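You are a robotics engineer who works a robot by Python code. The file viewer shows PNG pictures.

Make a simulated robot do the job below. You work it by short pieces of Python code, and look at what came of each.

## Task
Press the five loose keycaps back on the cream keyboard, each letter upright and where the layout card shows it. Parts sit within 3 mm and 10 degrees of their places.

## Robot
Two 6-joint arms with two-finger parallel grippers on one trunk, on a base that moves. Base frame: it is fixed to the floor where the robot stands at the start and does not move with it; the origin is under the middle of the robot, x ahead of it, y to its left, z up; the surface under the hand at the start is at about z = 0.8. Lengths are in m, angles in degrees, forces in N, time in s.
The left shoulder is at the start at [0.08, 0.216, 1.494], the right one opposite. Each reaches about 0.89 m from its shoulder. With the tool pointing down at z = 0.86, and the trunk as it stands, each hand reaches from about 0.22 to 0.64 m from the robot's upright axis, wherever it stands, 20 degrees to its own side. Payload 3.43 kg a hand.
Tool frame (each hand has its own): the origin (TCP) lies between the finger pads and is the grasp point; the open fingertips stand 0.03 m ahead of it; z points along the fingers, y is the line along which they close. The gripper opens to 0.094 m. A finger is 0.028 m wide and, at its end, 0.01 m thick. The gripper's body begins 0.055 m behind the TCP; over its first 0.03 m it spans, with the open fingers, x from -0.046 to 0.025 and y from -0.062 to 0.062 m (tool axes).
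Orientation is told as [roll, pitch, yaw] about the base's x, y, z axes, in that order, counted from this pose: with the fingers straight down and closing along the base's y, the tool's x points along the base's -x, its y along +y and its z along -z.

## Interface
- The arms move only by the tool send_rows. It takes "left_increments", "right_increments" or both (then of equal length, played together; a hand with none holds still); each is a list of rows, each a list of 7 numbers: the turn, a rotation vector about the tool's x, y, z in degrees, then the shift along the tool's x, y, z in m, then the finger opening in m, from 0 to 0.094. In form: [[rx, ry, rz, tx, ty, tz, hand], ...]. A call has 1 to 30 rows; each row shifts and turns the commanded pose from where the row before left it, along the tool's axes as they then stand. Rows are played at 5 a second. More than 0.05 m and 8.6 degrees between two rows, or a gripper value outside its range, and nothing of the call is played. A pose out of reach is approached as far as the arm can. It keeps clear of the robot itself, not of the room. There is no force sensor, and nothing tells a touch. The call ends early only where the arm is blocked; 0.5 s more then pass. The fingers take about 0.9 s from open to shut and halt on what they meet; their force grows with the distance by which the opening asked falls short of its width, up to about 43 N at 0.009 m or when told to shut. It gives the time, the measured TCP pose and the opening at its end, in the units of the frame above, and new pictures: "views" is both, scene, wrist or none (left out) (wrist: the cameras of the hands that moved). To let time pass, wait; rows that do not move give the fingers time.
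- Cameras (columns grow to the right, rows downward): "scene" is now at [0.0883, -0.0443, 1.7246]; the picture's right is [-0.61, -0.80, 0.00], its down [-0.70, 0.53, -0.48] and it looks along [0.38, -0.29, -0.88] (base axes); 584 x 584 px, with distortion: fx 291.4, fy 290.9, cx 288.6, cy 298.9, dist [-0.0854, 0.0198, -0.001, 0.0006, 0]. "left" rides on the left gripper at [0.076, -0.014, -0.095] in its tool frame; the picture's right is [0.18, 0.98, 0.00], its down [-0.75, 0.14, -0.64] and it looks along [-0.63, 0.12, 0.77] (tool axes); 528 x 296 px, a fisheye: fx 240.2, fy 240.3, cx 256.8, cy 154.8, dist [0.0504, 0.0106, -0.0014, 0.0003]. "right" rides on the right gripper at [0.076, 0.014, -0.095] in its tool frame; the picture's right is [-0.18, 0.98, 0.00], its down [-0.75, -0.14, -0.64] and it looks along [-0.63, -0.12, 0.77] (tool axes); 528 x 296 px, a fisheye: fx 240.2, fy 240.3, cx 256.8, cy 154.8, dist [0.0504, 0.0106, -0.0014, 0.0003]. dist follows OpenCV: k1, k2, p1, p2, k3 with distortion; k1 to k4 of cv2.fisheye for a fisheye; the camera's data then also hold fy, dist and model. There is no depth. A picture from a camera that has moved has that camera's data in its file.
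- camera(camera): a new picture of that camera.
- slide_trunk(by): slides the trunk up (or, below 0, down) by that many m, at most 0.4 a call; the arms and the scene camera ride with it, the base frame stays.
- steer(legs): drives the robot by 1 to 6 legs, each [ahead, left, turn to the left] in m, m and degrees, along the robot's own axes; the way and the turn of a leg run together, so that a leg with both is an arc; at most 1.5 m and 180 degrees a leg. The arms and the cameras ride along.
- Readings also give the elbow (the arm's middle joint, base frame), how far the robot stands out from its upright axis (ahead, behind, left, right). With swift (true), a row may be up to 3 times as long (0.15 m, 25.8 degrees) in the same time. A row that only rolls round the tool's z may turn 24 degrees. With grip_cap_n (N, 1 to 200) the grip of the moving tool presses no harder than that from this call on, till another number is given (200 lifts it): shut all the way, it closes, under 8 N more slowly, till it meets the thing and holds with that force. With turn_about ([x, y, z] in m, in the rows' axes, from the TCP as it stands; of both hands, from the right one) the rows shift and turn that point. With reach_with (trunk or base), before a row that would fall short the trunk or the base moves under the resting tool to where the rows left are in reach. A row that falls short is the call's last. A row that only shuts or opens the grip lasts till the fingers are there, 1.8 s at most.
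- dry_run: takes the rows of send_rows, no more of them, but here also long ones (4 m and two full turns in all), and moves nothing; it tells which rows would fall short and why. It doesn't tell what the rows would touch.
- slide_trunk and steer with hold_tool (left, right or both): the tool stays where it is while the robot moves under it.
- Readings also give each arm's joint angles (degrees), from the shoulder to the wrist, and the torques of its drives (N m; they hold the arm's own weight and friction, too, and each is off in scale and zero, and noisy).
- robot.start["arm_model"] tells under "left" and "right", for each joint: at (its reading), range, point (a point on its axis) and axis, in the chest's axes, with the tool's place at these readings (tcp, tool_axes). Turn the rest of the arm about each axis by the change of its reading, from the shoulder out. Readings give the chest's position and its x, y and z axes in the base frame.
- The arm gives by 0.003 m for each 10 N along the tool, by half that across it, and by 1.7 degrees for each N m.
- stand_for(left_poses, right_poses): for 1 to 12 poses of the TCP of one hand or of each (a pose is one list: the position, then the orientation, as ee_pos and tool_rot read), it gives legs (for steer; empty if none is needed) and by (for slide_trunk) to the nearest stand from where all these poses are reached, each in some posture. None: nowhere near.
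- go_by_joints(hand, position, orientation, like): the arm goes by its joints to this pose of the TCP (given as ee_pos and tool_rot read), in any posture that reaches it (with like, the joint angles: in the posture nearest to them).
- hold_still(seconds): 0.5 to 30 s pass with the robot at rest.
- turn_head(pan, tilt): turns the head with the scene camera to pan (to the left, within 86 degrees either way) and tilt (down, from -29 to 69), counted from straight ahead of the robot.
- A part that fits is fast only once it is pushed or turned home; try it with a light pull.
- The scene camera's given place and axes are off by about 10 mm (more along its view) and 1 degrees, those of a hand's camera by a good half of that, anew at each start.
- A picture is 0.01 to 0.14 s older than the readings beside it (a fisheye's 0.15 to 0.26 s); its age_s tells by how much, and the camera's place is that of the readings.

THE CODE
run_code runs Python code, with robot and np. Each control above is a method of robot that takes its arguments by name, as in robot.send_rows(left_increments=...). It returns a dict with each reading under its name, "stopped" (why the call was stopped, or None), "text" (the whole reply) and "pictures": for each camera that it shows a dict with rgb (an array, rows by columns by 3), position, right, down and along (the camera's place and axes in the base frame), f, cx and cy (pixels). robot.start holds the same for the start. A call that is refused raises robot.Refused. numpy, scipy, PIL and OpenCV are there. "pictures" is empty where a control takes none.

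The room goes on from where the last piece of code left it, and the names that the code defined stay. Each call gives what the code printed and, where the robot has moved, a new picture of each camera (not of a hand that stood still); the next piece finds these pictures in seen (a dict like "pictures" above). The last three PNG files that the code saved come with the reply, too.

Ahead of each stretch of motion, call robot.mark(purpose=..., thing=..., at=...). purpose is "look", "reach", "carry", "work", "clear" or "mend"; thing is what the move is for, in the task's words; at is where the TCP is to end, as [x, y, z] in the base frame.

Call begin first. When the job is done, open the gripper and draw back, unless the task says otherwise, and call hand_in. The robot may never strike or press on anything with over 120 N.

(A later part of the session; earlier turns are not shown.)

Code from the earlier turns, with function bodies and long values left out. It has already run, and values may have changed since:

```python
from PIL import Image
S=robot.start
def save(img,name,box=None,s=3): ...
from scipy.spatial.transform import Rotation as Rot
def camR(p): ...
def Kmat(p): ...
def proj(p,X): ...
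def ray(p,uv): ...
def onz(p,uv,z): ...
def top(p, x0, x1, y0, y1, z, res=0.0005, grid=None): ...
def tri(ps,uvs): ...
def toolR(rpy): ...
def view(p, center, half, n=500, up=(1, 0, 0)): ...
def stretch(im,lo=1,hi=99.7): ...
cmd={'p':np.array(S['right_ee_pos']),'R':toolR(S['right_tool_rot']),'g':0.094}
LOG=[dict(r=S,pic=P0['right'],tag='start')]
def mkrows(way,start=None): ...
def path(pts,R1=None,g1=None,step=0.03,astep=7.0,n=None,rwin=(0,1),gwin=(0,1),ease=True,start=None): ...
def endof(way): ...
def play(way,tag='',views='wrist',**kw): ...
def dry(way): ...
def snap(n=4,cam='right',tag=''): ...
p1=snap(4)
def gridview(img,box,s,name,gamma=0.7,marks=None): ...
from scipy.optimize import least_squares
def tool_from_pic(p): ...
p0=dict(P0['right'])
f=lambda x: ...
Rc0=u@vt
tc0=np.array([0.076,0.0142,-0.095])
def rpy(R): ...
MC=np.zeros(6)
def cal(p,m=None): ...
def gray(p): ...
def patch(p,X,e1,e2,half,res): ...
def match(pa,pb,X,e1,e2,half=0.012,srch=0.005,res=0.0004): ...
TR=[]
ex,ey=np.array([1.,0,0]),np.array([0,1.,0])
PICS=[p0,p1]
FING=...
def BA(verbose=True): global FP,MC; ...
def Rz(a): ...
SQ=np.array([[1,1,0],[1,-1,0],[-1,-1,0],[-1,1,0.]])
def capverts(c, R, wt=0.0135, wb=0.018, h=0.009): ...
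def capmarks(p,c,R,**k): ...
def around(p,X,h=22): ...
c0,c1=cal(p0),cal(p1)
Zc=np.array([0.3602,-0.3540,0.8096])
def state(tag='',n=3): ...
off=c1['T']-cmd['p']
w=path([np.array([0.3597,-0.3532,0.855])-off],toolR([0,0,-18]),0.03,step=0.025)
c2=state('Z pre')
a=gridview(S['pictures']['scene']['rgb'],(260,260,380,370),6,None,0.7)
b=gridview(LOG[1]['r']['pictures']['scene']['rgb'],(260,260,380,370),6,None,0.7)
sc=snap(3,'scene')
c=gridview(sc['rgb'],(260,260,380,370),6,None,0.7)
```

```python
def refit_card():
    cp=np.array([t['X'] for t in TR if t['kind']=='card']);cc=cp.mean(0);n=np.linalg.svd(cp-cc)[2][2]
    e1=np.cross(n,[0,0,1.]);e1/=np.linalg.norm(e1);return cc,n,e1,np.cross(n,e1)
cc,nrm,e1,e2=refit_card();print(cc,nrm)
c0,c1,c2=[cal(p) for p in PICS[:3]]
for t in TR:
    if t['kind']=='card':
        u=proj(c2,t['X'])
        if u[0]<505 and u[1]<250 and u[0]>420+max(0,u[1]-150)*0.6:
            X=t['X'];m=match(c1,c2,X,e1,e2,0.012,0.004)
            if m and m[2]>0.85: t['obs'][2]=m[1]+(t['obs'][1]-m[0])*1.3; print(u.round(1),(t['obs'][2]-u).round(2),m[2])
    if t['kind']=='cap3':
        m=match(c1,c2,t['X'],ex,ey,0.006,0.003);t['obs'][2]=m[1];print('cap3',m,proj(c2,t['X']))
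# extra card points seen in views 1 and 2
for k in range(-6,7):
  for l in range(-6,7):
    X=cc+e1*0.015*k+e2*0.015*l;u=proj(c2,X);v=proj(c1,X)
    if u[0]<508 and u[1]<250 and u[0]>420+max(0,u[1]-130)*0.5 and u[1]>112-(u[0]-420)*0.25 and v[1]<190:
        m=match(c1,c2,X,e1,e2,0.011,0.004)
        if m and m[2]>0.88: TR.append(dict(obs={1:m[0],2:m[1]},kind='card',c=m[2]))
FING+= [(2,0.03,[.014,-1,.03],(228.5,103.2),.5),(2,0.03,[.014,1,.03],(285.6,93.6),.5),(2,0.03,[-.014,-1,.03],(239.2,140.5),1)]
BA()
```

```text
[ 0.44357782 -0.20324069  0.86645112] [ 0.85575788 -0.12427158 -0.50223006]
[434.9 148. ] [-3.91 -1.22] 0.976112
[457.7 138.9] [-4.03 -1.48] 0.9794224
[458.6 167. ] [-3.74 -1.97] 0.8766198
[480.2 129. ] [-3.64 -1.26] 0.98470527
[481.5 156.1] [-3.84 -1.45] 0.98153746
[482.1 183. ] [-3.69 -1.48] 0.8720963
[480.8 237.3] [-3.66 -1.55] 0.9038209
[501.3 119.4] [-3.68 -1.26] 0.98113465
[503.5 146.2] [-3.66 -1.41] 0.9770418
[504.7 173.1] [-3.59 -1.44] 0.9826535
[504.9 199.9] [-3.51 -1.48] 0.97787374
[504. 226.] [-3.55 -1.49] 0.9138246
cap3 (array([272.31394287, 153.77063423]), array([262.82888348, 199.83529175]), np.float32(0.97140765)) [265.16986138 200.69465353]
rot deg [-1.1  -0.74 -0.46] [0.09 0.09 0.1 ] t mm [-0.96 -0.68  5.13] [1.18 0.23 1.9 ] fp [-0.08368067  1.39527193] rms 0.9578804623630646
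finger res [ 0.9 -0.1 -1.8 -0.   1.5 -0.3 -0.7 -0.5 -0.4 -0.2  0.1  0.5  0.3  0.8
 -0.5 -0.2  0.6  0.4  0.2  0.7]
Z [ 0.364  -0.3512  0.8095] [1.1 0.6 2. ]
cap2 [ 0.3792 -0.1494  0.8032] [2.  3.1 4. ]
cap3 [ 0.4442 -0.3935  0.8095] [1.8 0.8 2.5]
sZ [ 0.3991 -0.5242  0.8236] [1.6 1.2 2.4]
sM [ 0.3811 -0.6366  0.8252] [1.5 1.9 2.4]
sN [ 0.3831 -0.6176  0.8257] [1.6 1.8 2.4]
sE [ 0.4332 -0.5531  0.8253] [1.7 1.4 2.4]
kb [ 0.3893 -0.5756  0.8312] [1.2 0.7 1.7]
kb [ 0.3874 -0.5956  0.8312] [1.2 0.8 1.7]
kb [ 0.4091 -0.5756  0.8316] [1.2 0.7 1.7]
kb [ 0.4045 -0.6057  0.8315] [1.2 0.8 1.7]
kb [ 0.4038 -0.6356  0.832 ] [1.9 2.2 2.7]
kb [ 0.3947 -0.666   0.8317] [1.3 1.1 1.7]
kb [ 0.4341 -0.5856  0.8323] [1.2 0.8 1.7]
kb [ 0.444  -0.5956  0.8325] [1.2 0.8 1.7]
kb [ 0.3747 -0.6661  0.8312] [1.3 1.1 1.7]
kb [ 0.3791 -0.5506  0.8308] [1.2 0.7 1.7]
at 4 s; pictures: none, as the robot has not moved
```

```python
# keyboard model: u = along rows to the right (in pitches from the left edge), v = rows from the top
PITCH=0.01905
ROWS=[[(1,k) for k in "`1234567890-="]+[(2,'Back')],
[(1.5,'Tab')]+[(1,k) for k in "QWERTYUIOP[]"]+[(1.5,'\\')],
[(1.75,'Caps')]+[(1,k) for k in "ASDFGHJKL;'"]+[(2.25,'Enter')],
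[(2.25,'LShift')]+[(1,k) for k in "ZXCVBNM,./"]+[(2.75,'RShift')],
[(1.5,'LCtrl'),(1.25,'Win'),(1.5,'LAlt'),(6.5,'Space'),(1.5,'RAlt'),(1.25,'Menu'),(1.5,'RCtrl')]]
KEYS={}
for j,row in enumerate(ROWS):
    u=0
    for wd,k in row: KEYS[k]=(u+wd/2,j,wd);u+=wd
def keyloc(k): u,j,wd=KEYS[k];return np.array([(2-j)*PITCH,(7.5-u)*PITCH,0])
KB=np.array([0.404,-0.6135,0.828,-9.4])
def keypos(k,kb=None):
    kb=KB if kb is None else kb
    return kb[:3]+Rz(kb[3])@keyloc(k)
def keymarks(p,kb=None,wt=0.0145,keys=None):
    kb=KB if kb is None else kb;o=[]
    for k in keys or KEYS:
        s=SQ*[wt/2,wt/2+(KEYS[k][2]-1)*PITCH/2,0];o.append(proj(p,keypos(k,kb)+s@Rz(kb[3]).T))
    return o
def BA2(sp=0.0007,sr=0.12,sf=0.002,sc=0.5,verbose=True):
    n=len(PICS)
    X0=np.array([t['X'] if 'X' in t else tri([cal(PICS[i]) for i in t['obs']],list(t['obs'].values()))[0] for t in TR])
    idxs=[[k for k,t in enumerate(TR) if i in t['obs']] for i in range(n)]
    obs=[np.array([TR[k]['obs'][i] for k in idxs[i]]) for i in range(n)]
    sig=[np.array([0.2 if TR[k]['c']>0.8 else 0.6 for k in idxs[i]])[:,None] for i in range(n)]
    kbi=[k for k,t in enumerate(TR) if t['kind']=='kb'];cai=[k for k,t in enumerate(TR) if t['kind'] in('Z','cap2','cap3')]
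    def cams(x):
        m=x[:6];it=x[8:11];pv=x[11:11+6*n].reshape(n,6);ps=[]
        for p,d in zip(PICS,pv):
            q=cal(p,m);D=Rot.from_rotvec(d[:3]).as_matrix();T=q['T']+d[3:]
            q.update(position=T+D@(q['position']-q['T']),right=D@q['right'],down=D@q['down'],along=D@q['along'],T=T,Rt=D@q['Rt'],f=p['f']*(1+it[0]),fy=p['fy']*(1+it[0]),cx=p['cx']+it[1]*240,cy=p['cy']+it[2]*240);ps.append(q)
        return ps
    def res(x):
        m=x[:6];fp=x[6:8];it=x[8:11];pv=x[11:11+6*n].reshape(n,6);X=x[11+6*n:].reshape(-1,3);ps=cams(x);o=[]
        for i,p in enumerate(ps):
            if idxs[i]: o.append(((proj(p,X[idxs[i]])-obs[i])/sig[i]).ravel())
        for i,g,c,uv,s in FING:
            q=np.array([c[0]+np.sign(c[0])*fp[0],c[1]*(g/2+fp[1]),c[2]]);p=ps[i]
            o.append((proj(p,p['T']+p['Rt']@q)-uv)/s)
        o+= [(X[kbi,2]-X[kbi,2].mean())/0.0005,(X[cai,2]-X[cai,2].mean())/0.0005,m[:3]/0.01,m[3:]/0.006,fp/0.0007,it/[sf,sc/240,sc/240],(pv/([np.radians(sr)]*3+[sp]*3)).ravel()]
        return np.concatenate(o)
    s=least_squares(res,np.r_[MC,0,0,0,0,0,np.zeros(6*n),X0.ravel()],x_scale=0.001)
    x=s.x;sd=np.sqrt(np.diag(np.linalg.inv(s.jac.T@s.jac)));X=x[11+6*n:].reshape(-1,3)
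    print('cost',round(2*s.cost,1),'rot',np.degrees(x[:3]).round(2),np.degrees(sd[:3]).round(2),'t',(x[3:6]*1e3).round(2),(sd[3:6]*1e3).round(2),'fp',(x[6:8]*1e3).round(2),'intr',(x[8:11]*[100,240,240]).round(2))
    print((x[11:11+6*n].reshape(n,6)*([57.3]*3+[1e3]*3)).round(2))
    print('kb z',X[kbi,2].mean().round(4),'cap z',X[cai,2].round(4),sd[11+6*n+3*cai[0]+2].round(4))
    return x,cams(x),X
for kw in(dict(),dict(sp=0.002,sr=0.4),dict(sf=0.02,sc=5),dict(sp=0.0002,sr=0.03,sf=0.02,sc=5)):
    print(kw);xx,cs,XX=BA2(**kw)
```

```text
{}
cost 30.7 rot [-0.18 -0.87 -0.69] [0.26 0.26 0.18] t [-4.74 -0.79  6.63] [0.87 0.57 1.07] fp [-0.57  0.89] intr [-0.01  0.19  0.06]
[[ 0.05 -0.05  0.06 -0.26 -0.03  0.17]
 [-0.12  0.1  -0.04  0.09 -0.35 -0.63]
 [ 0.02 -0.02 -0.    0.17  0.38  0.45]]
kb z 0.8273 cap z [0.8079 0.808  0.8077] 0.0015
{'sp': 0.002, 'sr': 0.4}
cost 24.9 rot [-0.23 -0.65 -0.57] [0.36 0.35 0.21] t [-4.57 -1.37  6.77] [1.02 0.83 1.12] fp [-0.59  0.87] intr [0.01 0.14 0.03]
[[-0.09 -0.14  0.08 -0.55 -0.21 -0.14]
 [-0.28  0.25 -0.03  0.28 -0.29 -0.34]
 [-0.05 -0.03 -0.01  0.28  0.5   0.48]]
kb z 0.8274 cap z [0.8079 0.808  0.8078] 0.003
{'sf': 0.02, 'sc': 5}
cost 27.7 rot [-0.18 -0.27 -0.64] [0.42 0.45 0.18] t [-5.15 -0.23  6.94] [0.99 0.67 1.2 ] fp [-0.61  0.9 ] intr [-0.27  3.84  0.12]
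[[ 0.08 -0.05  0.01 -0.3   0.06  0.25]
 [-0.1   0.1  -0.    0.18 -0.37 -0.6 ]
 [-0.   -0.03  0.01  0.12  0.31  0.35]]
kb z 0.8274 cap z [0.8076 0.8077 0.8074] 0.0015
{'sp': 0.0002, 'sr': 0.03, 'sf': 0.02, 'sc': 5}
cost 57.5 rot [ 0.28  0.04 -0.68] [0.33 0.39 0.13] t [-4.94  0.24  7.57] [0.77 0.43 1.07] fp [-0.51  0.99] intr [-0.8   5.84 -2.92]
[[ 0.03 -0.01 -0.01 -0.08  0.03  0.21]
 [-0.04  0.03 -0.   -0.01 -0.37 -0.56]
 [ 0.01 -0.01  0.01  0.09  0.35  0.34]]
kb z 0.8289 cap z [0.8074 0.8075 0.8073] 0.0011
at 4 s; pictures: none, as the robot has not moved
```

```python
xx,cs,XX=BA2()
MC=xx[:6].copy();FP=xx[6:8].copy()
for t,X in zip(TR,XX): t['X']=X
cc,nrm,e1,e2=refit_card();print(cc,nrm)
def oncard(p,uv):
    rr=ray(p,uv)[0];return p['position']+rr*((cc-p['position'])@nrm)/(rr@nrm)
print('edge pts',[oncard(cs[2],f(u)).round(4) for u in([1178,305],[1230,450],[1280,590])])
print('edge pts',[oncard(cs[0],f(u)).round(4) for u in([1240,208],[1333,532],[1584,520])])
print('rear foot',onz(cs[1],f([1105,512]),0.80),onz(cs[0],f([1196,408]),0.80))
c2=cs[2]
for u in([292,686],[1285,596],[1385,795],[222,850]):
    rr=c2['Rt'].T@ray(c2,f(u))[0];o=c2['Rt'].T@(c2['position']-c2['T'])
    print(u,(o+rr*(0.025-o[0])/rr[0]).round(4),(o+rr*(-0.055-o[2])/rr[2]).round(4))
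a=gridview(sc['rgb'],(120,170,220,280),8,None,0.6)
b=gridview(sc['rgb'],(280,250,380,360),8,None,0.6)
Image.fromarray(np.hstack([a,b])).save('a.png')
pl=snap(2,'left');save(pl['rgb'],'b.png',None,2)
```

```text
cost 30.7 rot [-0.18 -0.87 -0.69] [0.26 0.26 0.18] t [-4.74 -0.79  6.63] [0.87 0.57 1.07] fp [-0.57  0.89] intr [-0.01  0.19  0.06]
[[ 0.05 -0.05  0.06 -0.26 -0.03  0.17]
 [-0.12  0.1  -0.04  0.09 -0.35 -0.63]
 [ 0.02 -0.02 -0.    0.17  0.38  0.45]]
kb z 0.8273 cap z [0.8079 0.808  0.8077] 0.0015
[ 0.43855388 -0.21355925  0.85733612] [ 0.85736743 -0.12826172 -0.49846767]
edge pts [array([ 0.3986, -0.27  ,  0.8032]), array([ 0.4162, -0.2742,  0.8344]), array([ 0.4316, -0.2758,  0.8614])]
edge pts [array([ 0.3998, -0.2701,  0.8052]), array([ 0.4783, -0.2832,  0.9437]), array([ 0.5072, -0.1033,  0.9471])]
rear foot [[ 0.52263968 -0.28859556  0.8       ]] [[ 0.52361905 -0.27287456  0.8       ]]
[292, 686] [ 0.025  -0.0448 -0.0567] [ 0.0225 -0.048  -0.055 ]
[1285, 596] [ 0.025   0.0459 -0.0569] [ 0.0222  0.0479 -0.055 ]
[1385, 795] [ 0.025   0.0459 -0.0747] [-0.0419  0.0929 -0.055 ]
[222, 850] [ 0.025  -0.0444 -0.0746] [-0.041  -0.1269 -0.055 ]
at 4 s; pictures: a.png, b.png
```

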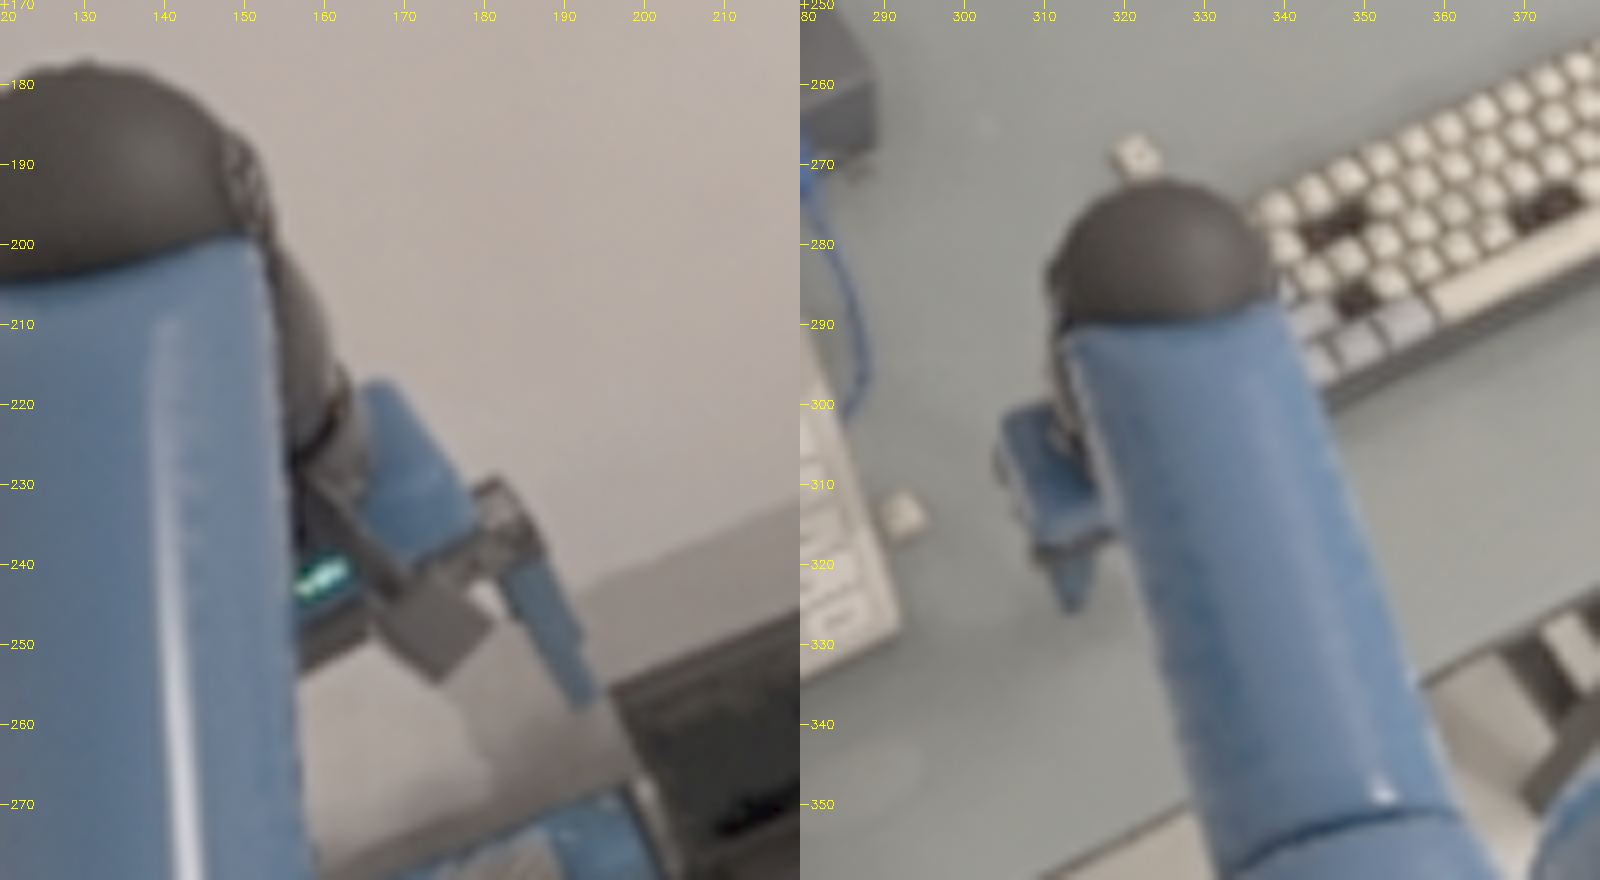

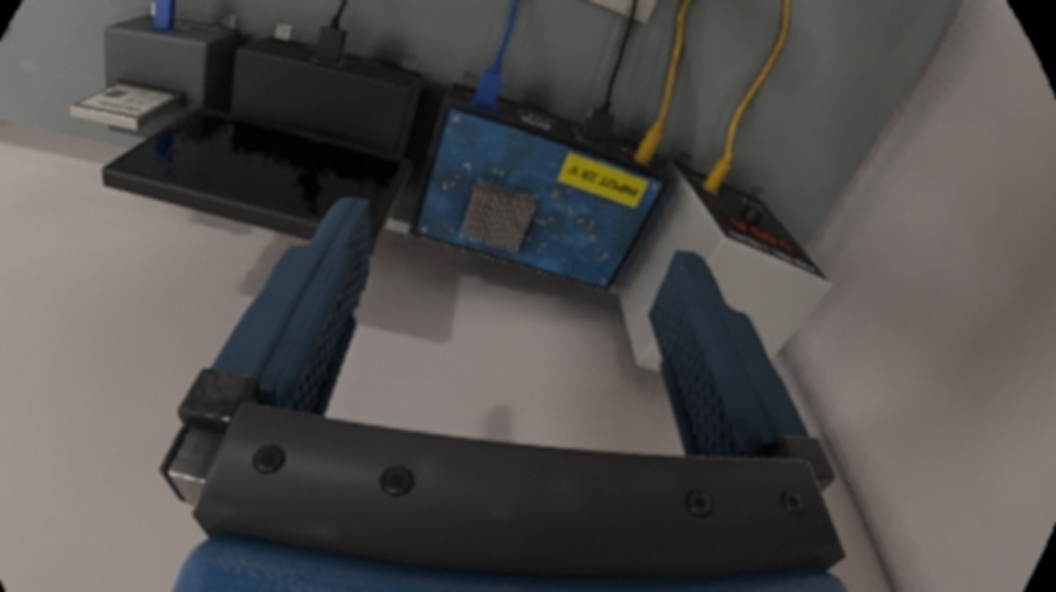

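```python
leg=onz(cs[2],f([1022,447]),0.808)[0];Zc=leg-[0.0029,0.0033,0];print(Zc)
off=np.array([-0.0015,0.001,-0.001])
tgt=np.array([Zc[0],Zc[1],0.856])
w=path([cmd['p']*0.5+(tgt-off)*0.5+[0,0,0.008],tgt-off],toolR([0,0,-96]),0.03,n=12,rwin=(0,0.9))
rows=np.array(mkrows(w));print(np.abs(rows).max(0).round(3))
dry(w)
robot.mark(purpose='reach',thing='keycap Z',at=[float(Zc[0]),float(Zc[1]),0.835])
r=play(w,'Z pre2')
c3=state('Z pre2')
gridview(c3['rgb'],(200,70,320,170),10,'a.png',0.6,capmarks(c3,Zc,Rz(-6),wt=0.0145,h=0.008))
save(c3['rgb'],'b.png',None,3)
```

```text
[ 0.41436986 -0.31985217  0.808     ]
[0.000e+00 0.000e+00 9.329e+00 3.000e-03 7.000e-03 2.000e-03 3.000e-02]
every row is in reach
Traceback (most recent call last):
  File "code14", line 9, in <module>
    r=play(w,'Z pre2')
  File "code4", line 32, in play
    r=robot.send_rows(right_increments=rows,views=views,**kw)
Refused: row 5 steps farther than a row can; nothing moved
at 4 s; pictures: scene
```

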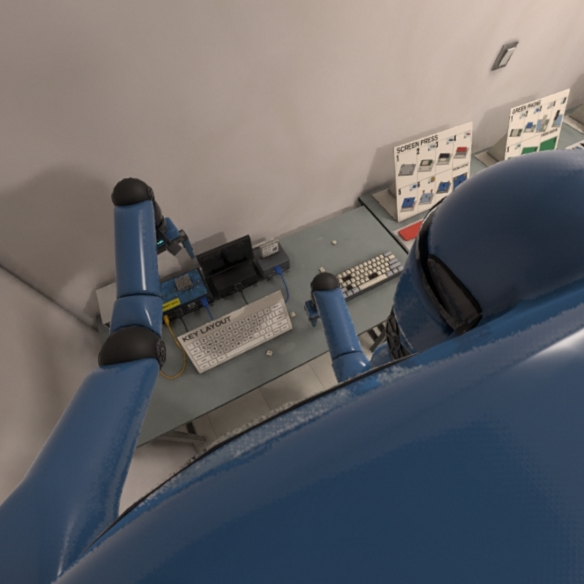

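```python
w=path([cmd['p']*0.5+(tgt-off)*0.5+[0,0,0.008],tgt-off],toolR([0,0,-96]),0.03,n=14,rwin=(0,0.92))
r=play(w,'Z pre2')
c3=state('Z pre2')
gridview(c3['rgb'],(200,70,320,170),10,'a.png',0.6,capmarks(c3,Zc,Rz(-6),wt=0.0145,h=0.008))
save(c3['rgb'],'b.png',None,3)
```

```text
Z pre2 14 rows; t 6.8 pos [0.4146, -0.3209, 0.8542] rot [-0.2, -0.2, -96.2] open 0.0302 err mm [-1.3 -0.  -2.8] deg [-0.18  0.22 -0.2 ] stopped None chest z 1.4938
   joints [17.2, 0.4, 0.0, 83.4, -0.3, -84.0, 79.0] torq [0.08, 9.45, -0.48, 6.48, 0.1, -0.06, -0.03]
#3 Z pre2 T [ 0.4145 -0.3184  0.8561] rpy [ -0.2   -0.34 -96.21] T-cmd mm [-1.4   2.42 -0.9 ] deg [-0.31  0.23 -0.21]
at 7 s; pictures: scene, right, a.png, b.png
```

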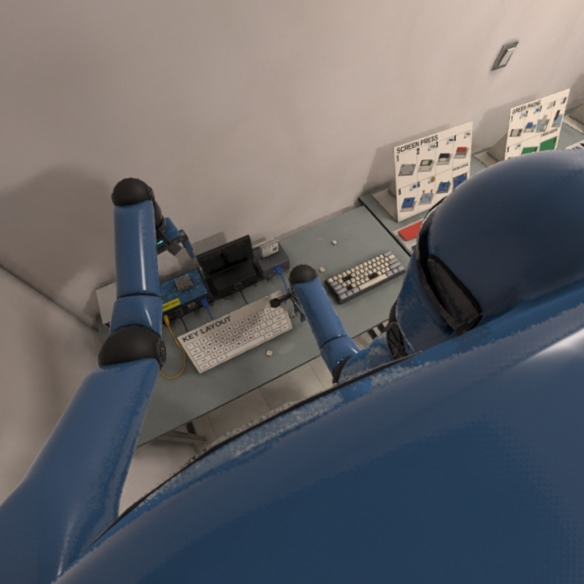

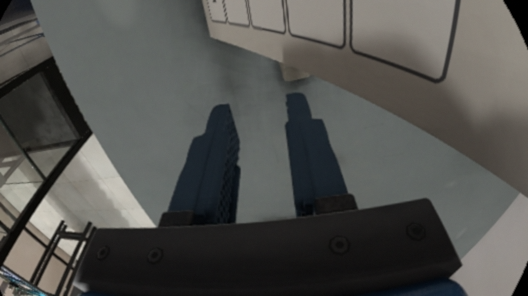

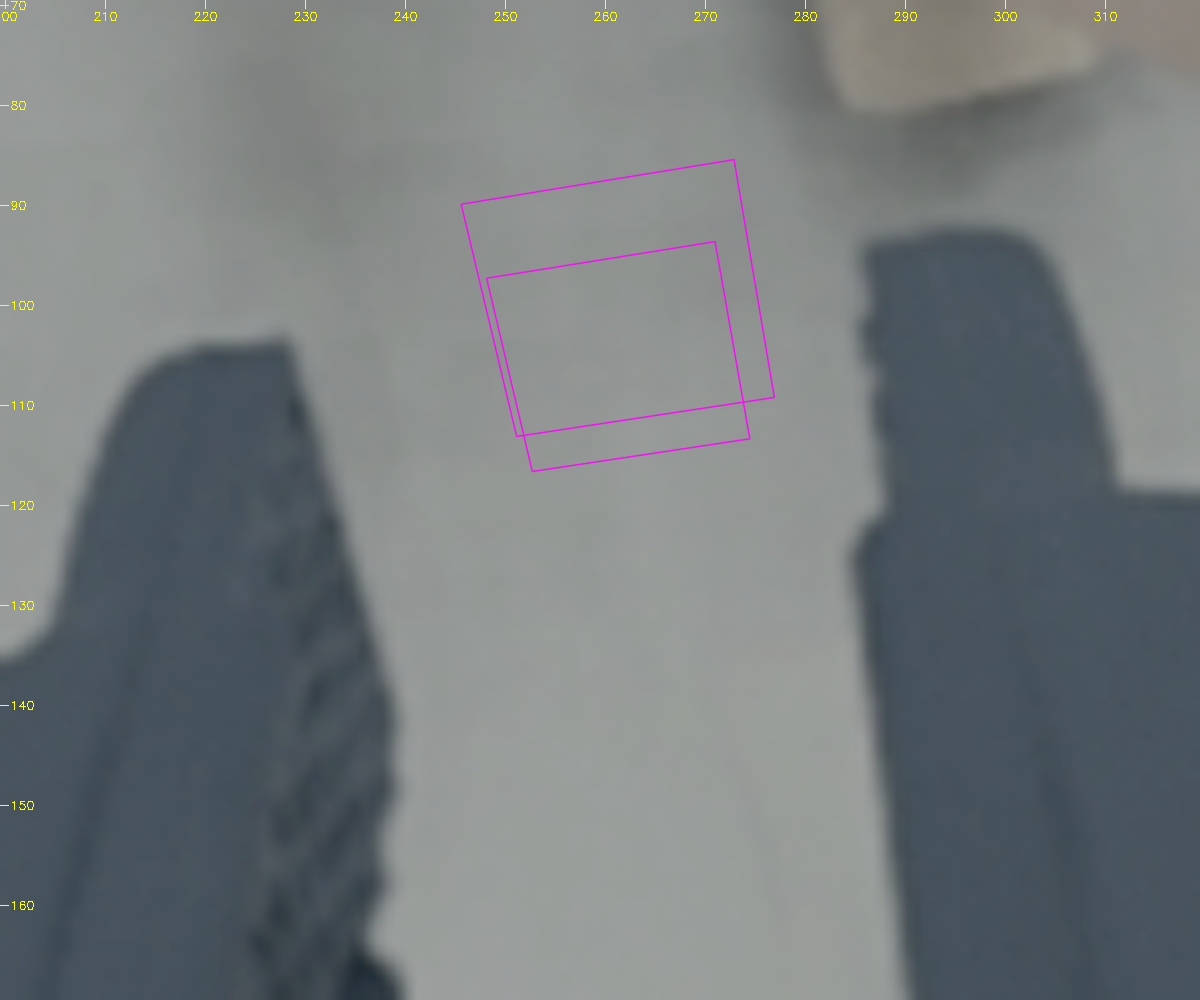

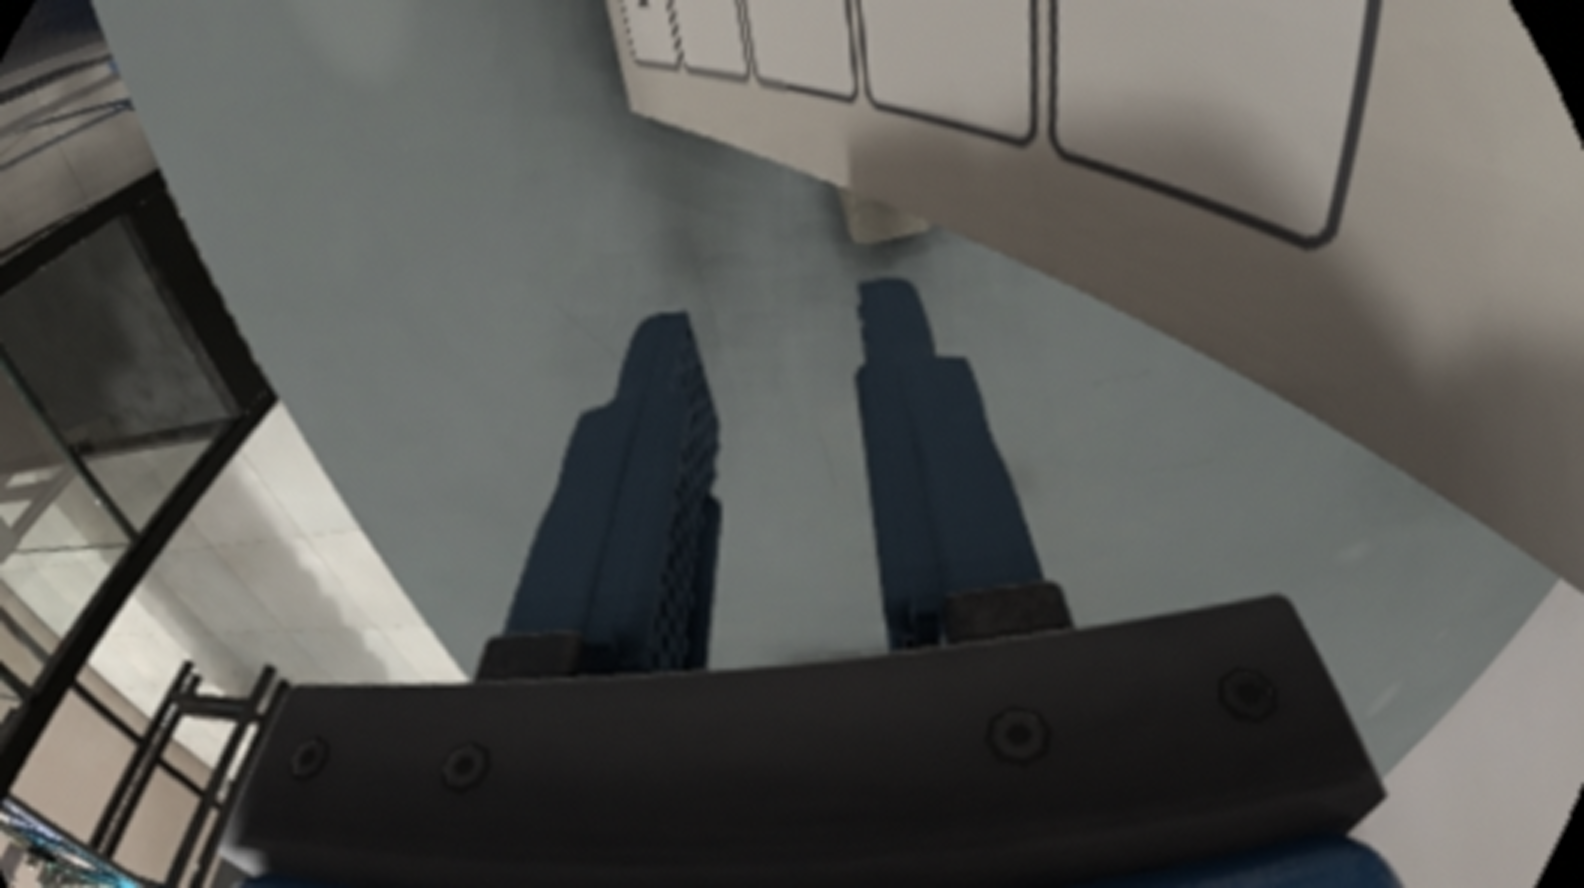

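```python
print('far corners',onz(c3,[[283.5,80.5],[309,76.2]],0.808).round(4))
robot.mark(purpose='look',thing='keycap Z',at=[0.4145,-0.3195,0.855])
r=robot.hold_still(seconds=1.0);print(r['clock'],r['right_ee_pos'],r['right_tool_rot'])
c4=state('Z wait')
a=gridview(c3['rgb'],(250,40,330,110),10,None,0.5)
b=gridview(c4['rgb'],(250,40,330,110),10,None,0.5)
Image.fromarray(np.hstack([a,b])).save('a.png')
sc2=snap(3,'scene')
a=gridview(sc['rgb'],(250,270,350,350),8,None,0.6)
b=gridview(sc2['rgb'],(250,270,350,350),8,None,0.6)
Image.fromarray(np.hstack([a,b])).save('b.png')
print('card corner',oncard(c4,f([632,110])),onz(c4,f([632,110]),0.802),'edge',[oncard(c4,f(u)).round(4) for u in([930,225],[1300,405],[1560,580])])
```

```text
far corners [[ 0.4319 -0.3068  0.808 ]
 [ 0.4475 -0.308   0.808 ]]
7.8 [0.4146, -0.3211, 0.8543] [-0.2, -0.2, -96.1]
#4 Z wait T [ 0.4145 -0.3187  0.8562] rpy [ -0.18  -0.31 -96.17] T-cmd mm [-1.4   2.13 -0.84] deg [-0.29  0.21 -0.17]
card corner [ 0.39803585 -0.26979169  0.80211415] [[ 0.39800551 -0.26980852  0.802     ]] edge [array([ 0.4417, -0.2769,  0.879 ]), array([ 0.4605, -0.2792,  0.9119]), array([ 0.4696, -0.2809,  0.9281])]
at 8 s; pictures: scene, a.png, b.png
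```

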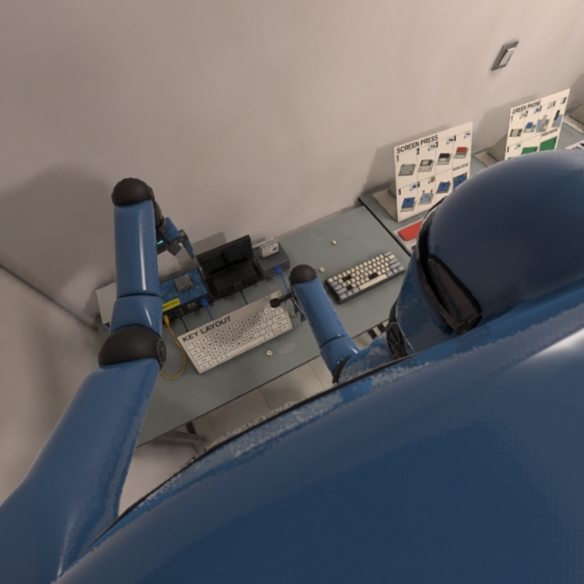

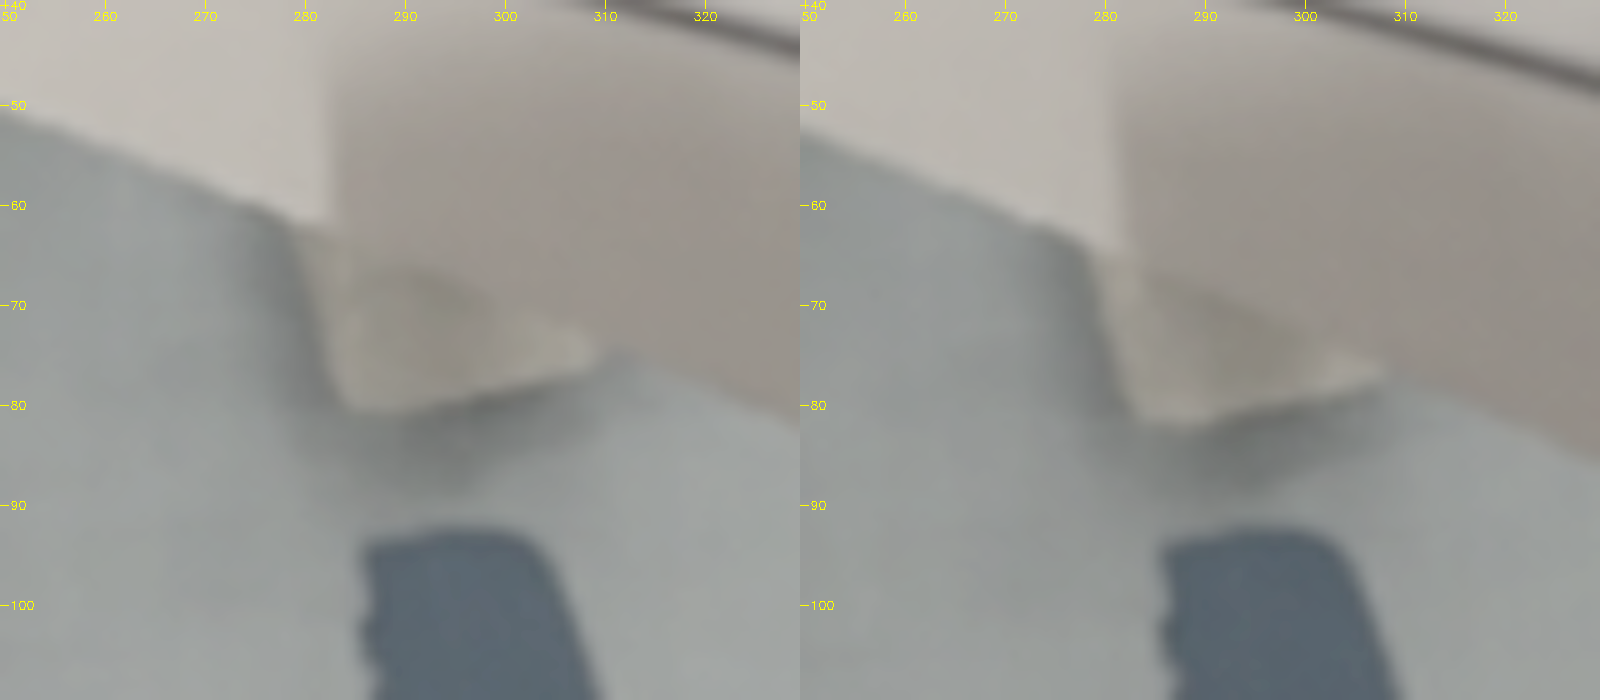

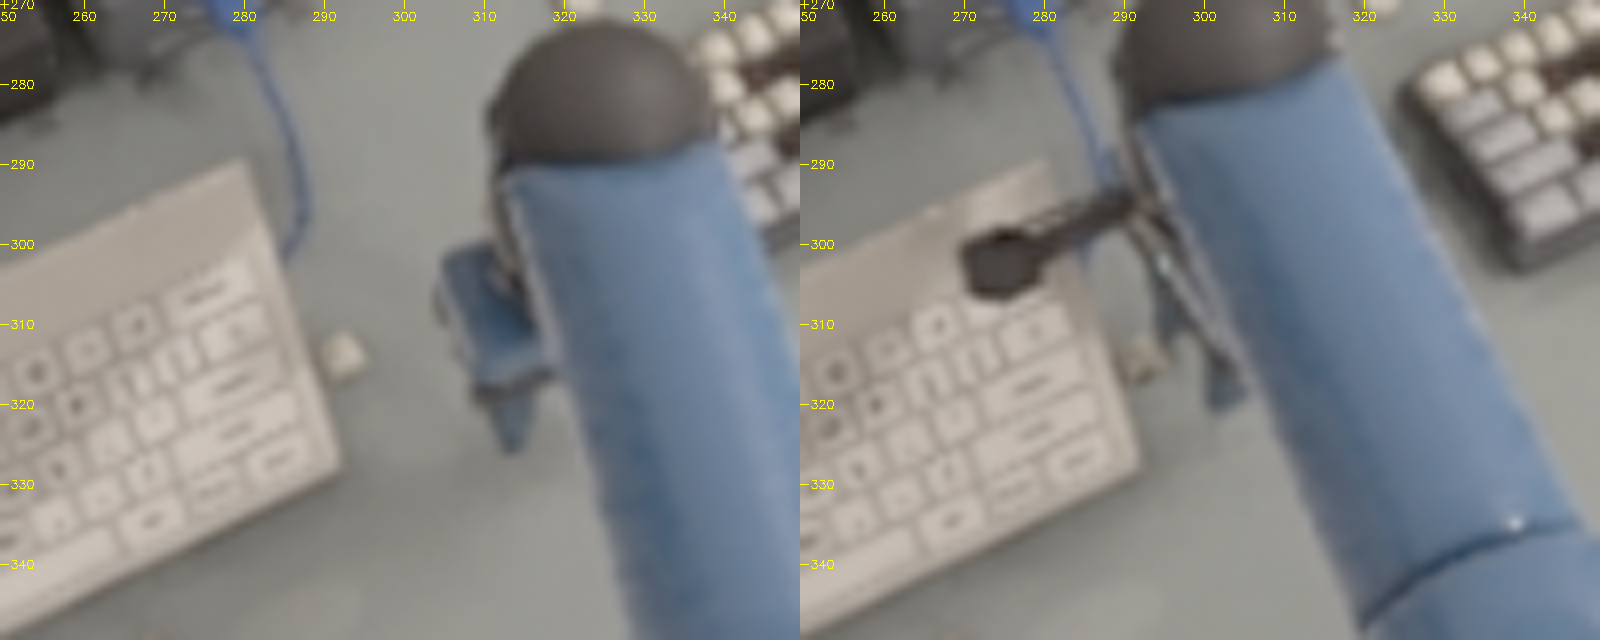

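```python
import time
AM=S['arm_model']['right'];JI=[0,1,3,4,5,6]
def fk(q):
    R=np.eye(3);t=np.zeros(3)
    for k,j in enumerate(JI):
        a=np.array(AM['axis'][j]);a=a/np.linalg.norm(a);p=np.array(AM['point'][j])
        D=Rot.from_rotvec(a*np.radians(q[k]-AM['at'][j])).as_matrix()
        t=t+R@(p-D@p);R=R@D
    return t+R@np.array(AM['tcp']),R@np.array(AM['tool_axes']).T
LO=np.array([AM['range'][j][0] for j in JI]);HI=np.array([AM['range'][j][1] for j in JI])
def ik(p,R,cz=1.4938,q0=None):
    y=rpy(R)[2]
    if q0 is None:
        a=np.degrees(np.arctan2(-(p[1]+0.216),p[0]-0.08));q0=[a,10,80,0,-90,np.clip(-a-y,-170,170)]
    def res(q):
        t,Q=fk(q);return np.r_[(t+[0,-0.0004,cz]-p)*1e3,Rot.from_matrix(Q@R.T).as_rotvec(degrees=True)]
    s=least_squares(res,np.clip(q0,LO+.1,HI-.1),bounds=(LO,HI));return s.x.round(0),round(float(np.linalg.norm(s.fun)),1)
def leanR(yaw,th):
    # th>0: camera side (+x) goes up
    return toolR([0,0,yaw])@Rot.from_euler('y',th,degrees=True).as_matrix()
R=leanR(-96,35);print(R.round(2),rpy(R))
CL=np.array([-0.0135,0,0.03])
def tcp_for(pt,R,loc=CL): return np.array(pt)-R@loc
for cz in(1.494,1.44,1.40):
    print(cz)
    for nm,pt,yaw,th in[('capZ',[0.44,-0.303,0.804],-95,35),('holeZ',keypos('Z'),-99.4,35),('holeZ+',keypos('Z')+[0,0,.04],-99.4,35),('holeM',keypos('M'),-99.4,35),('holeM',keypos('M'),80.6,35),('holeM',keypos('M'),-9.4,-30),('holeM',keypos('M'),-9.4,0),('holeW',keypos('W'),-9.4,0),('cap2',[0.375,-0.155,0.804],45,0),('cap2+',[0.375,-0.155,0.87],45,0),('cap4',[0.52,-0.5,0.804],-10,0)]:
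        R=leanR(yaw,th);print('  ',nm,yaw,th,*ik(tcp_for(pt,R),R,cz))
```

```text
[[ 0.09  0.99  0.06]
 [ 0.81 -0.1   0.57]
 [ 0.57  0.   -0.82]] [  0.  35. -96.]
1.494
   capZ -95 35 [ 31.  14.  55.  31. -87.  57.] 0.0
   holeZ -99.4 35 [ 55.  42.  12.  24. -78.  35.] 4.4
   holeZ+ -99.4 35 [ 55.  36.  32.  24. -94.  41.] 0.0
   holeM -99.4 35 [ 62.  45.  12.  20. -64.  31.] 23.8
   holeM 80.6 35 [  43.   18.   54.  -35.  -57. -108.] 0.0
   holeM -9.4 -30 [ 66.  17.  54.  30. -58. -70.] 0.0
   holeM -9.4 0 [ 55.  31.  40.  -0. -71. -46.] 0.0
   holeW -9.4 0 [ 42.  21.  56.  -0. -77. -33.] 0.0
   cap2 45 0 [-10.  -8.  88.   0. -80. -35.] 0.0
   cap2+ 45 0 [-10. -10. 102.   0. -92. -35.] 0.0
   cap4 -10 0 [ 33.  42.  12.  -0. -55. -23.] 0.3
1.44
   capZ -95 35 [ 31.  10.  71.  31. -97.  63.] 0.0
   holeZ -99.4 35 [ 55.  33.  40.  24. -99.  43.] 0.0
   holeZ+ -99.4 35 [  55.   30.   53.   25. -108.   47.] 0.0
   holeM -99.4 35 [ 62.  49.  12.  20. -77.  32.] 14.1
   holeM 80.6 35 [  43.   14.   70.  -32.  -67. -115.] 0.0
   holeM -9.4 -30 [ 66.  14.  70.  27. -68. -64.] 0.0
   holeM -9.4 0 [ 55.  26.  58.  -0. -84. -46.] 0.0
   holeW -9.4 0 [ 42.  18.  70.  -0. -89. -33.] 0.0
   cap2 45 0 [-10. -10. 100.   0. -90. -35.] 0.0
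   cap2+ 45 0 [ -10.  -10.  112.    0. -102.  -35.] 0.0
   cap4 -10 0 [ 33.  29.  49.  -0. -78. -23.] 0.0
1.4
   capZ -95 35 [  31.    9.   80.   32. -104.   68.] 0.0
   holeZ -99.4 35 [  55.   30.   53.   25. -108.   47.] 0.0
   holeZ+ -99.4 35 [  55.   28.   64.   27. -115.   51.] 0.6
   holeM -99.4 35 [ 62.  53.  12.  20. -86.  33.] 8.0
   holeM 80.6 35 [  43.   13.   79.  -30.  -73. -119.] 0.0
   holeM -9.4 -30 [ 66.  13.  79.  26. -75. -60.] 0.0
   holeM -9.4 0 [ 55.  25.  67.  -0. -92. -46.] 0.0
   holeW -9.4 0 [ 42.  18.  78.  -0. -96. -33.] 0.0
   cap2 45 0 [-10. -10. 107.   0. -97. -35.] 0.0
   cap2+ 45 0 [ -10.   -9.  118.    0. -109.  -35.] 0.0
   cap4 -10 0 [ 33.  27.  60.  -0. -87. -23.] 0.0
at 8 s; pictures: none, as the robot has not moved
```

```python
def boxpts(lo,hi,d=0.004):
    ax=[np.linspace(a,b,max(2,int(np.ceil((b-a)/d))+1)) for a,b in zip(lo,hi)]
    return np.stack(np.meshgrid(*ax,indexing='ij'),-1).reshape(-1,3)
def handpts(g):
    o={}
    for s in(-1,1):
        a=boxpts([-.014,g/2,0.01],[.014,g/2+.011,.03]);b=boxpts([-.016,g/2,-.055],[.016,g/2+.018,.012])
        o['f%+d'%s]=np.vstack([a,b])*[1,s,1]
    o['body']=boxpts([-.046,-.05,-.13],[.025,.05,-.055],0.008)
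    cb=boxpts([-.017,-.017,-.03],[.017,.017,.005])@Rc0.T+tc0+MC[3:]
    o['cam']=cb;return o
CA=np.array([0.398,-0.270,0.80]);cu=np.array([0.9885,-0.1513,0]);cv_=np.array([0.1513,0.9885,0])
def cardclear(P):
    a=(P-CA)@cu;b=(P-CA)@cv_;z=P[:,2]-0.8
    front=(-a*0.147+z*0.083)/np.hypot(.147,.083);rear=((a-0.127)*0.147+z*0.044)/np.hypot(.147,.044);topd=z-0.148
    d1=np.maximum(np.maximum(front,rear),topd);d2=np.maximum(-b,b-0.40)
    return np.where((d1>0)&(d2>0),np.hypot(d1,d2),np.maximum(d1,d2))
def clear(way):
    res={}
    for p,R,g in way:
        for k,P in handpts(g).items():
            W=p+P@R.T;res.setdefault(k,[]).append((cardclear(W).min(),W[:,2].min()))
    for k,v in res.items(): v=np.array(v);print(k,'card mm',(v[:,0]*1e3).round(0),'zmin',v[:,1].min().round(4))
def cpath(pts,R1=None,g1=None,loc=CL,start=None,**k):
    """path of the tool point loc"""
    st=dict(start or cmd);st['p']=st['p']+st['R']@loc
    return [(p-R@loc,R,g) for p,R,g in path(pts,R1,g1,start=st,**k)]
print(onz(c4,[[282.5,81.5],[308,77.2]],0.808).round(4))
Rg=leanR(-95,35)
w=cpath([[0.4396,-0.3030,0.821]],Rg,0.026,n=8,rwin=(0,0.85))
w2=cpath([[0.4396,-0.3030,0.804]],start=endof(w),n=3)
clear(w+w2);print(np.abs(np.array(mkrows(w))).max(0).round(3))
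```

```text
[[ 0.4312 -0.3076  0.808 ]
 [ 0.4468 -0.3088  0.808 ]]
f-1 card mm [32. 28. 23. 19. 15. 11.  7.  5.  5.  5.  5.] zmin 0.8037
f+1 card mm [28. 26. 21. 17. 12.  9.  5.  2.  2.  2.  2.] zmin 0.8037
body card mm [22. 25. 30. 35. 40. 44. 43. 40. 40. 40. 40.] zmin 0.855
cam card mm [18. 19. 19. 18. 17. 19. 17. 14. 12. 10.  9.] zmin 0.935
[5.800e-02 6.594e+00 1.830e-01 2.000e-03 4.000e-03 2.000e-03 3.000e-02]
at 8 s; pictures: none, as the robot has not moved
```

```python
def state(tag='',n=3,wait=0.45):
    time.sleep(wait)
    p=snap(n);r=LOG[-1]['r'];p['g']=r['right_opening'];p['cmd']=dict(cmd);p['tag']=tag
    p['Tr']=np.array(r['right_ee_pos']);p['Rr']=toolR(r['right_tool_rot']);PICS.append(p);c=cal(p)
    print('#%d'%(len(PICS)-1),tag,'T',c['T'].round(4),'rpy',rpy(c['Rt']).round(2),'T-cmd mm',((c['T']-cmd['p'])*1e3).round(2),'deg',Rot.from_matrix(c['Rt']@cmd['R'].T).as_rotvec(degrees=True).round(2))
    return c
robot.mark(purpose='reach',thing='keycap Z',at=[float(v) for v in w2[-1][0]])
r=robot.slide_trunk(by=-0.055,hold_tool='right');print(r['clock'],r['stopped'],r['right_ee_pos'],r['right_tool_rot'],r['chest position'],r['left_ee_pos'])
e=np.array(r['right_ee_pos'])-cmd['p'];print(e)
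if np.linalg.norm(e-[-.0013,0,-.0028])<0.004:
    off=np.array([-0.0014,0.001,-0.0015])
    w=cpath([np.array([0.4392,-0.3035,0.823])-off],Rg,0.026,n=8,rwin=(0,0.85))
    r=play(w,'Z pre3')
    c5=state('Z pre3')
    Zc=np.array([0.4395,-0.3008,0.808])
    gridview(c5['rgb'],(200,80,320,180),10,'a.png',0.5,capmarks(c5,Zc,Rz(-5),wt=0.0148,h=0.008))
    save(c5['rgb'],'b.png',None,3)
```

```text
9.2 None [0.4145, -0.3208, 0.8546] [-0.2, -0.2, -96.1] [0.0011, -0.0014, 1.441] [0.6366, -0.0523, 1.0782]
[-1.36986156e-03  5.21722054e-05 -2.40000000e-03]
Z pre3 8 rows; t 11.8 pos [0.4397, -0.3114, 0.8559] rot [0.2, 35.1, -95.2] open 0.0261 err mm [-0.4 -0.8 -0.9] deg [ 0.09 -0.17 -0.31] stopped None chest z 1.441
   joints [31.4, 9.2, 0.0, 75.6, 31.6, -100.2, 65.2] torq [-0.32, 11.92, -0.52, 6.46, 0.62, -0.35, 0.01]
#5 Z pre3 T [ 0.4391 -0.3099  0.8555] rpy [ 6.000e-02  3.498e+01 -9.523e+01] T-cmd mm [-0.91  0.75 -1.34] deg [-0.02 -0.05 -0.26]
at 12 s; pictures: scene, right, left, a.png, b.png
```

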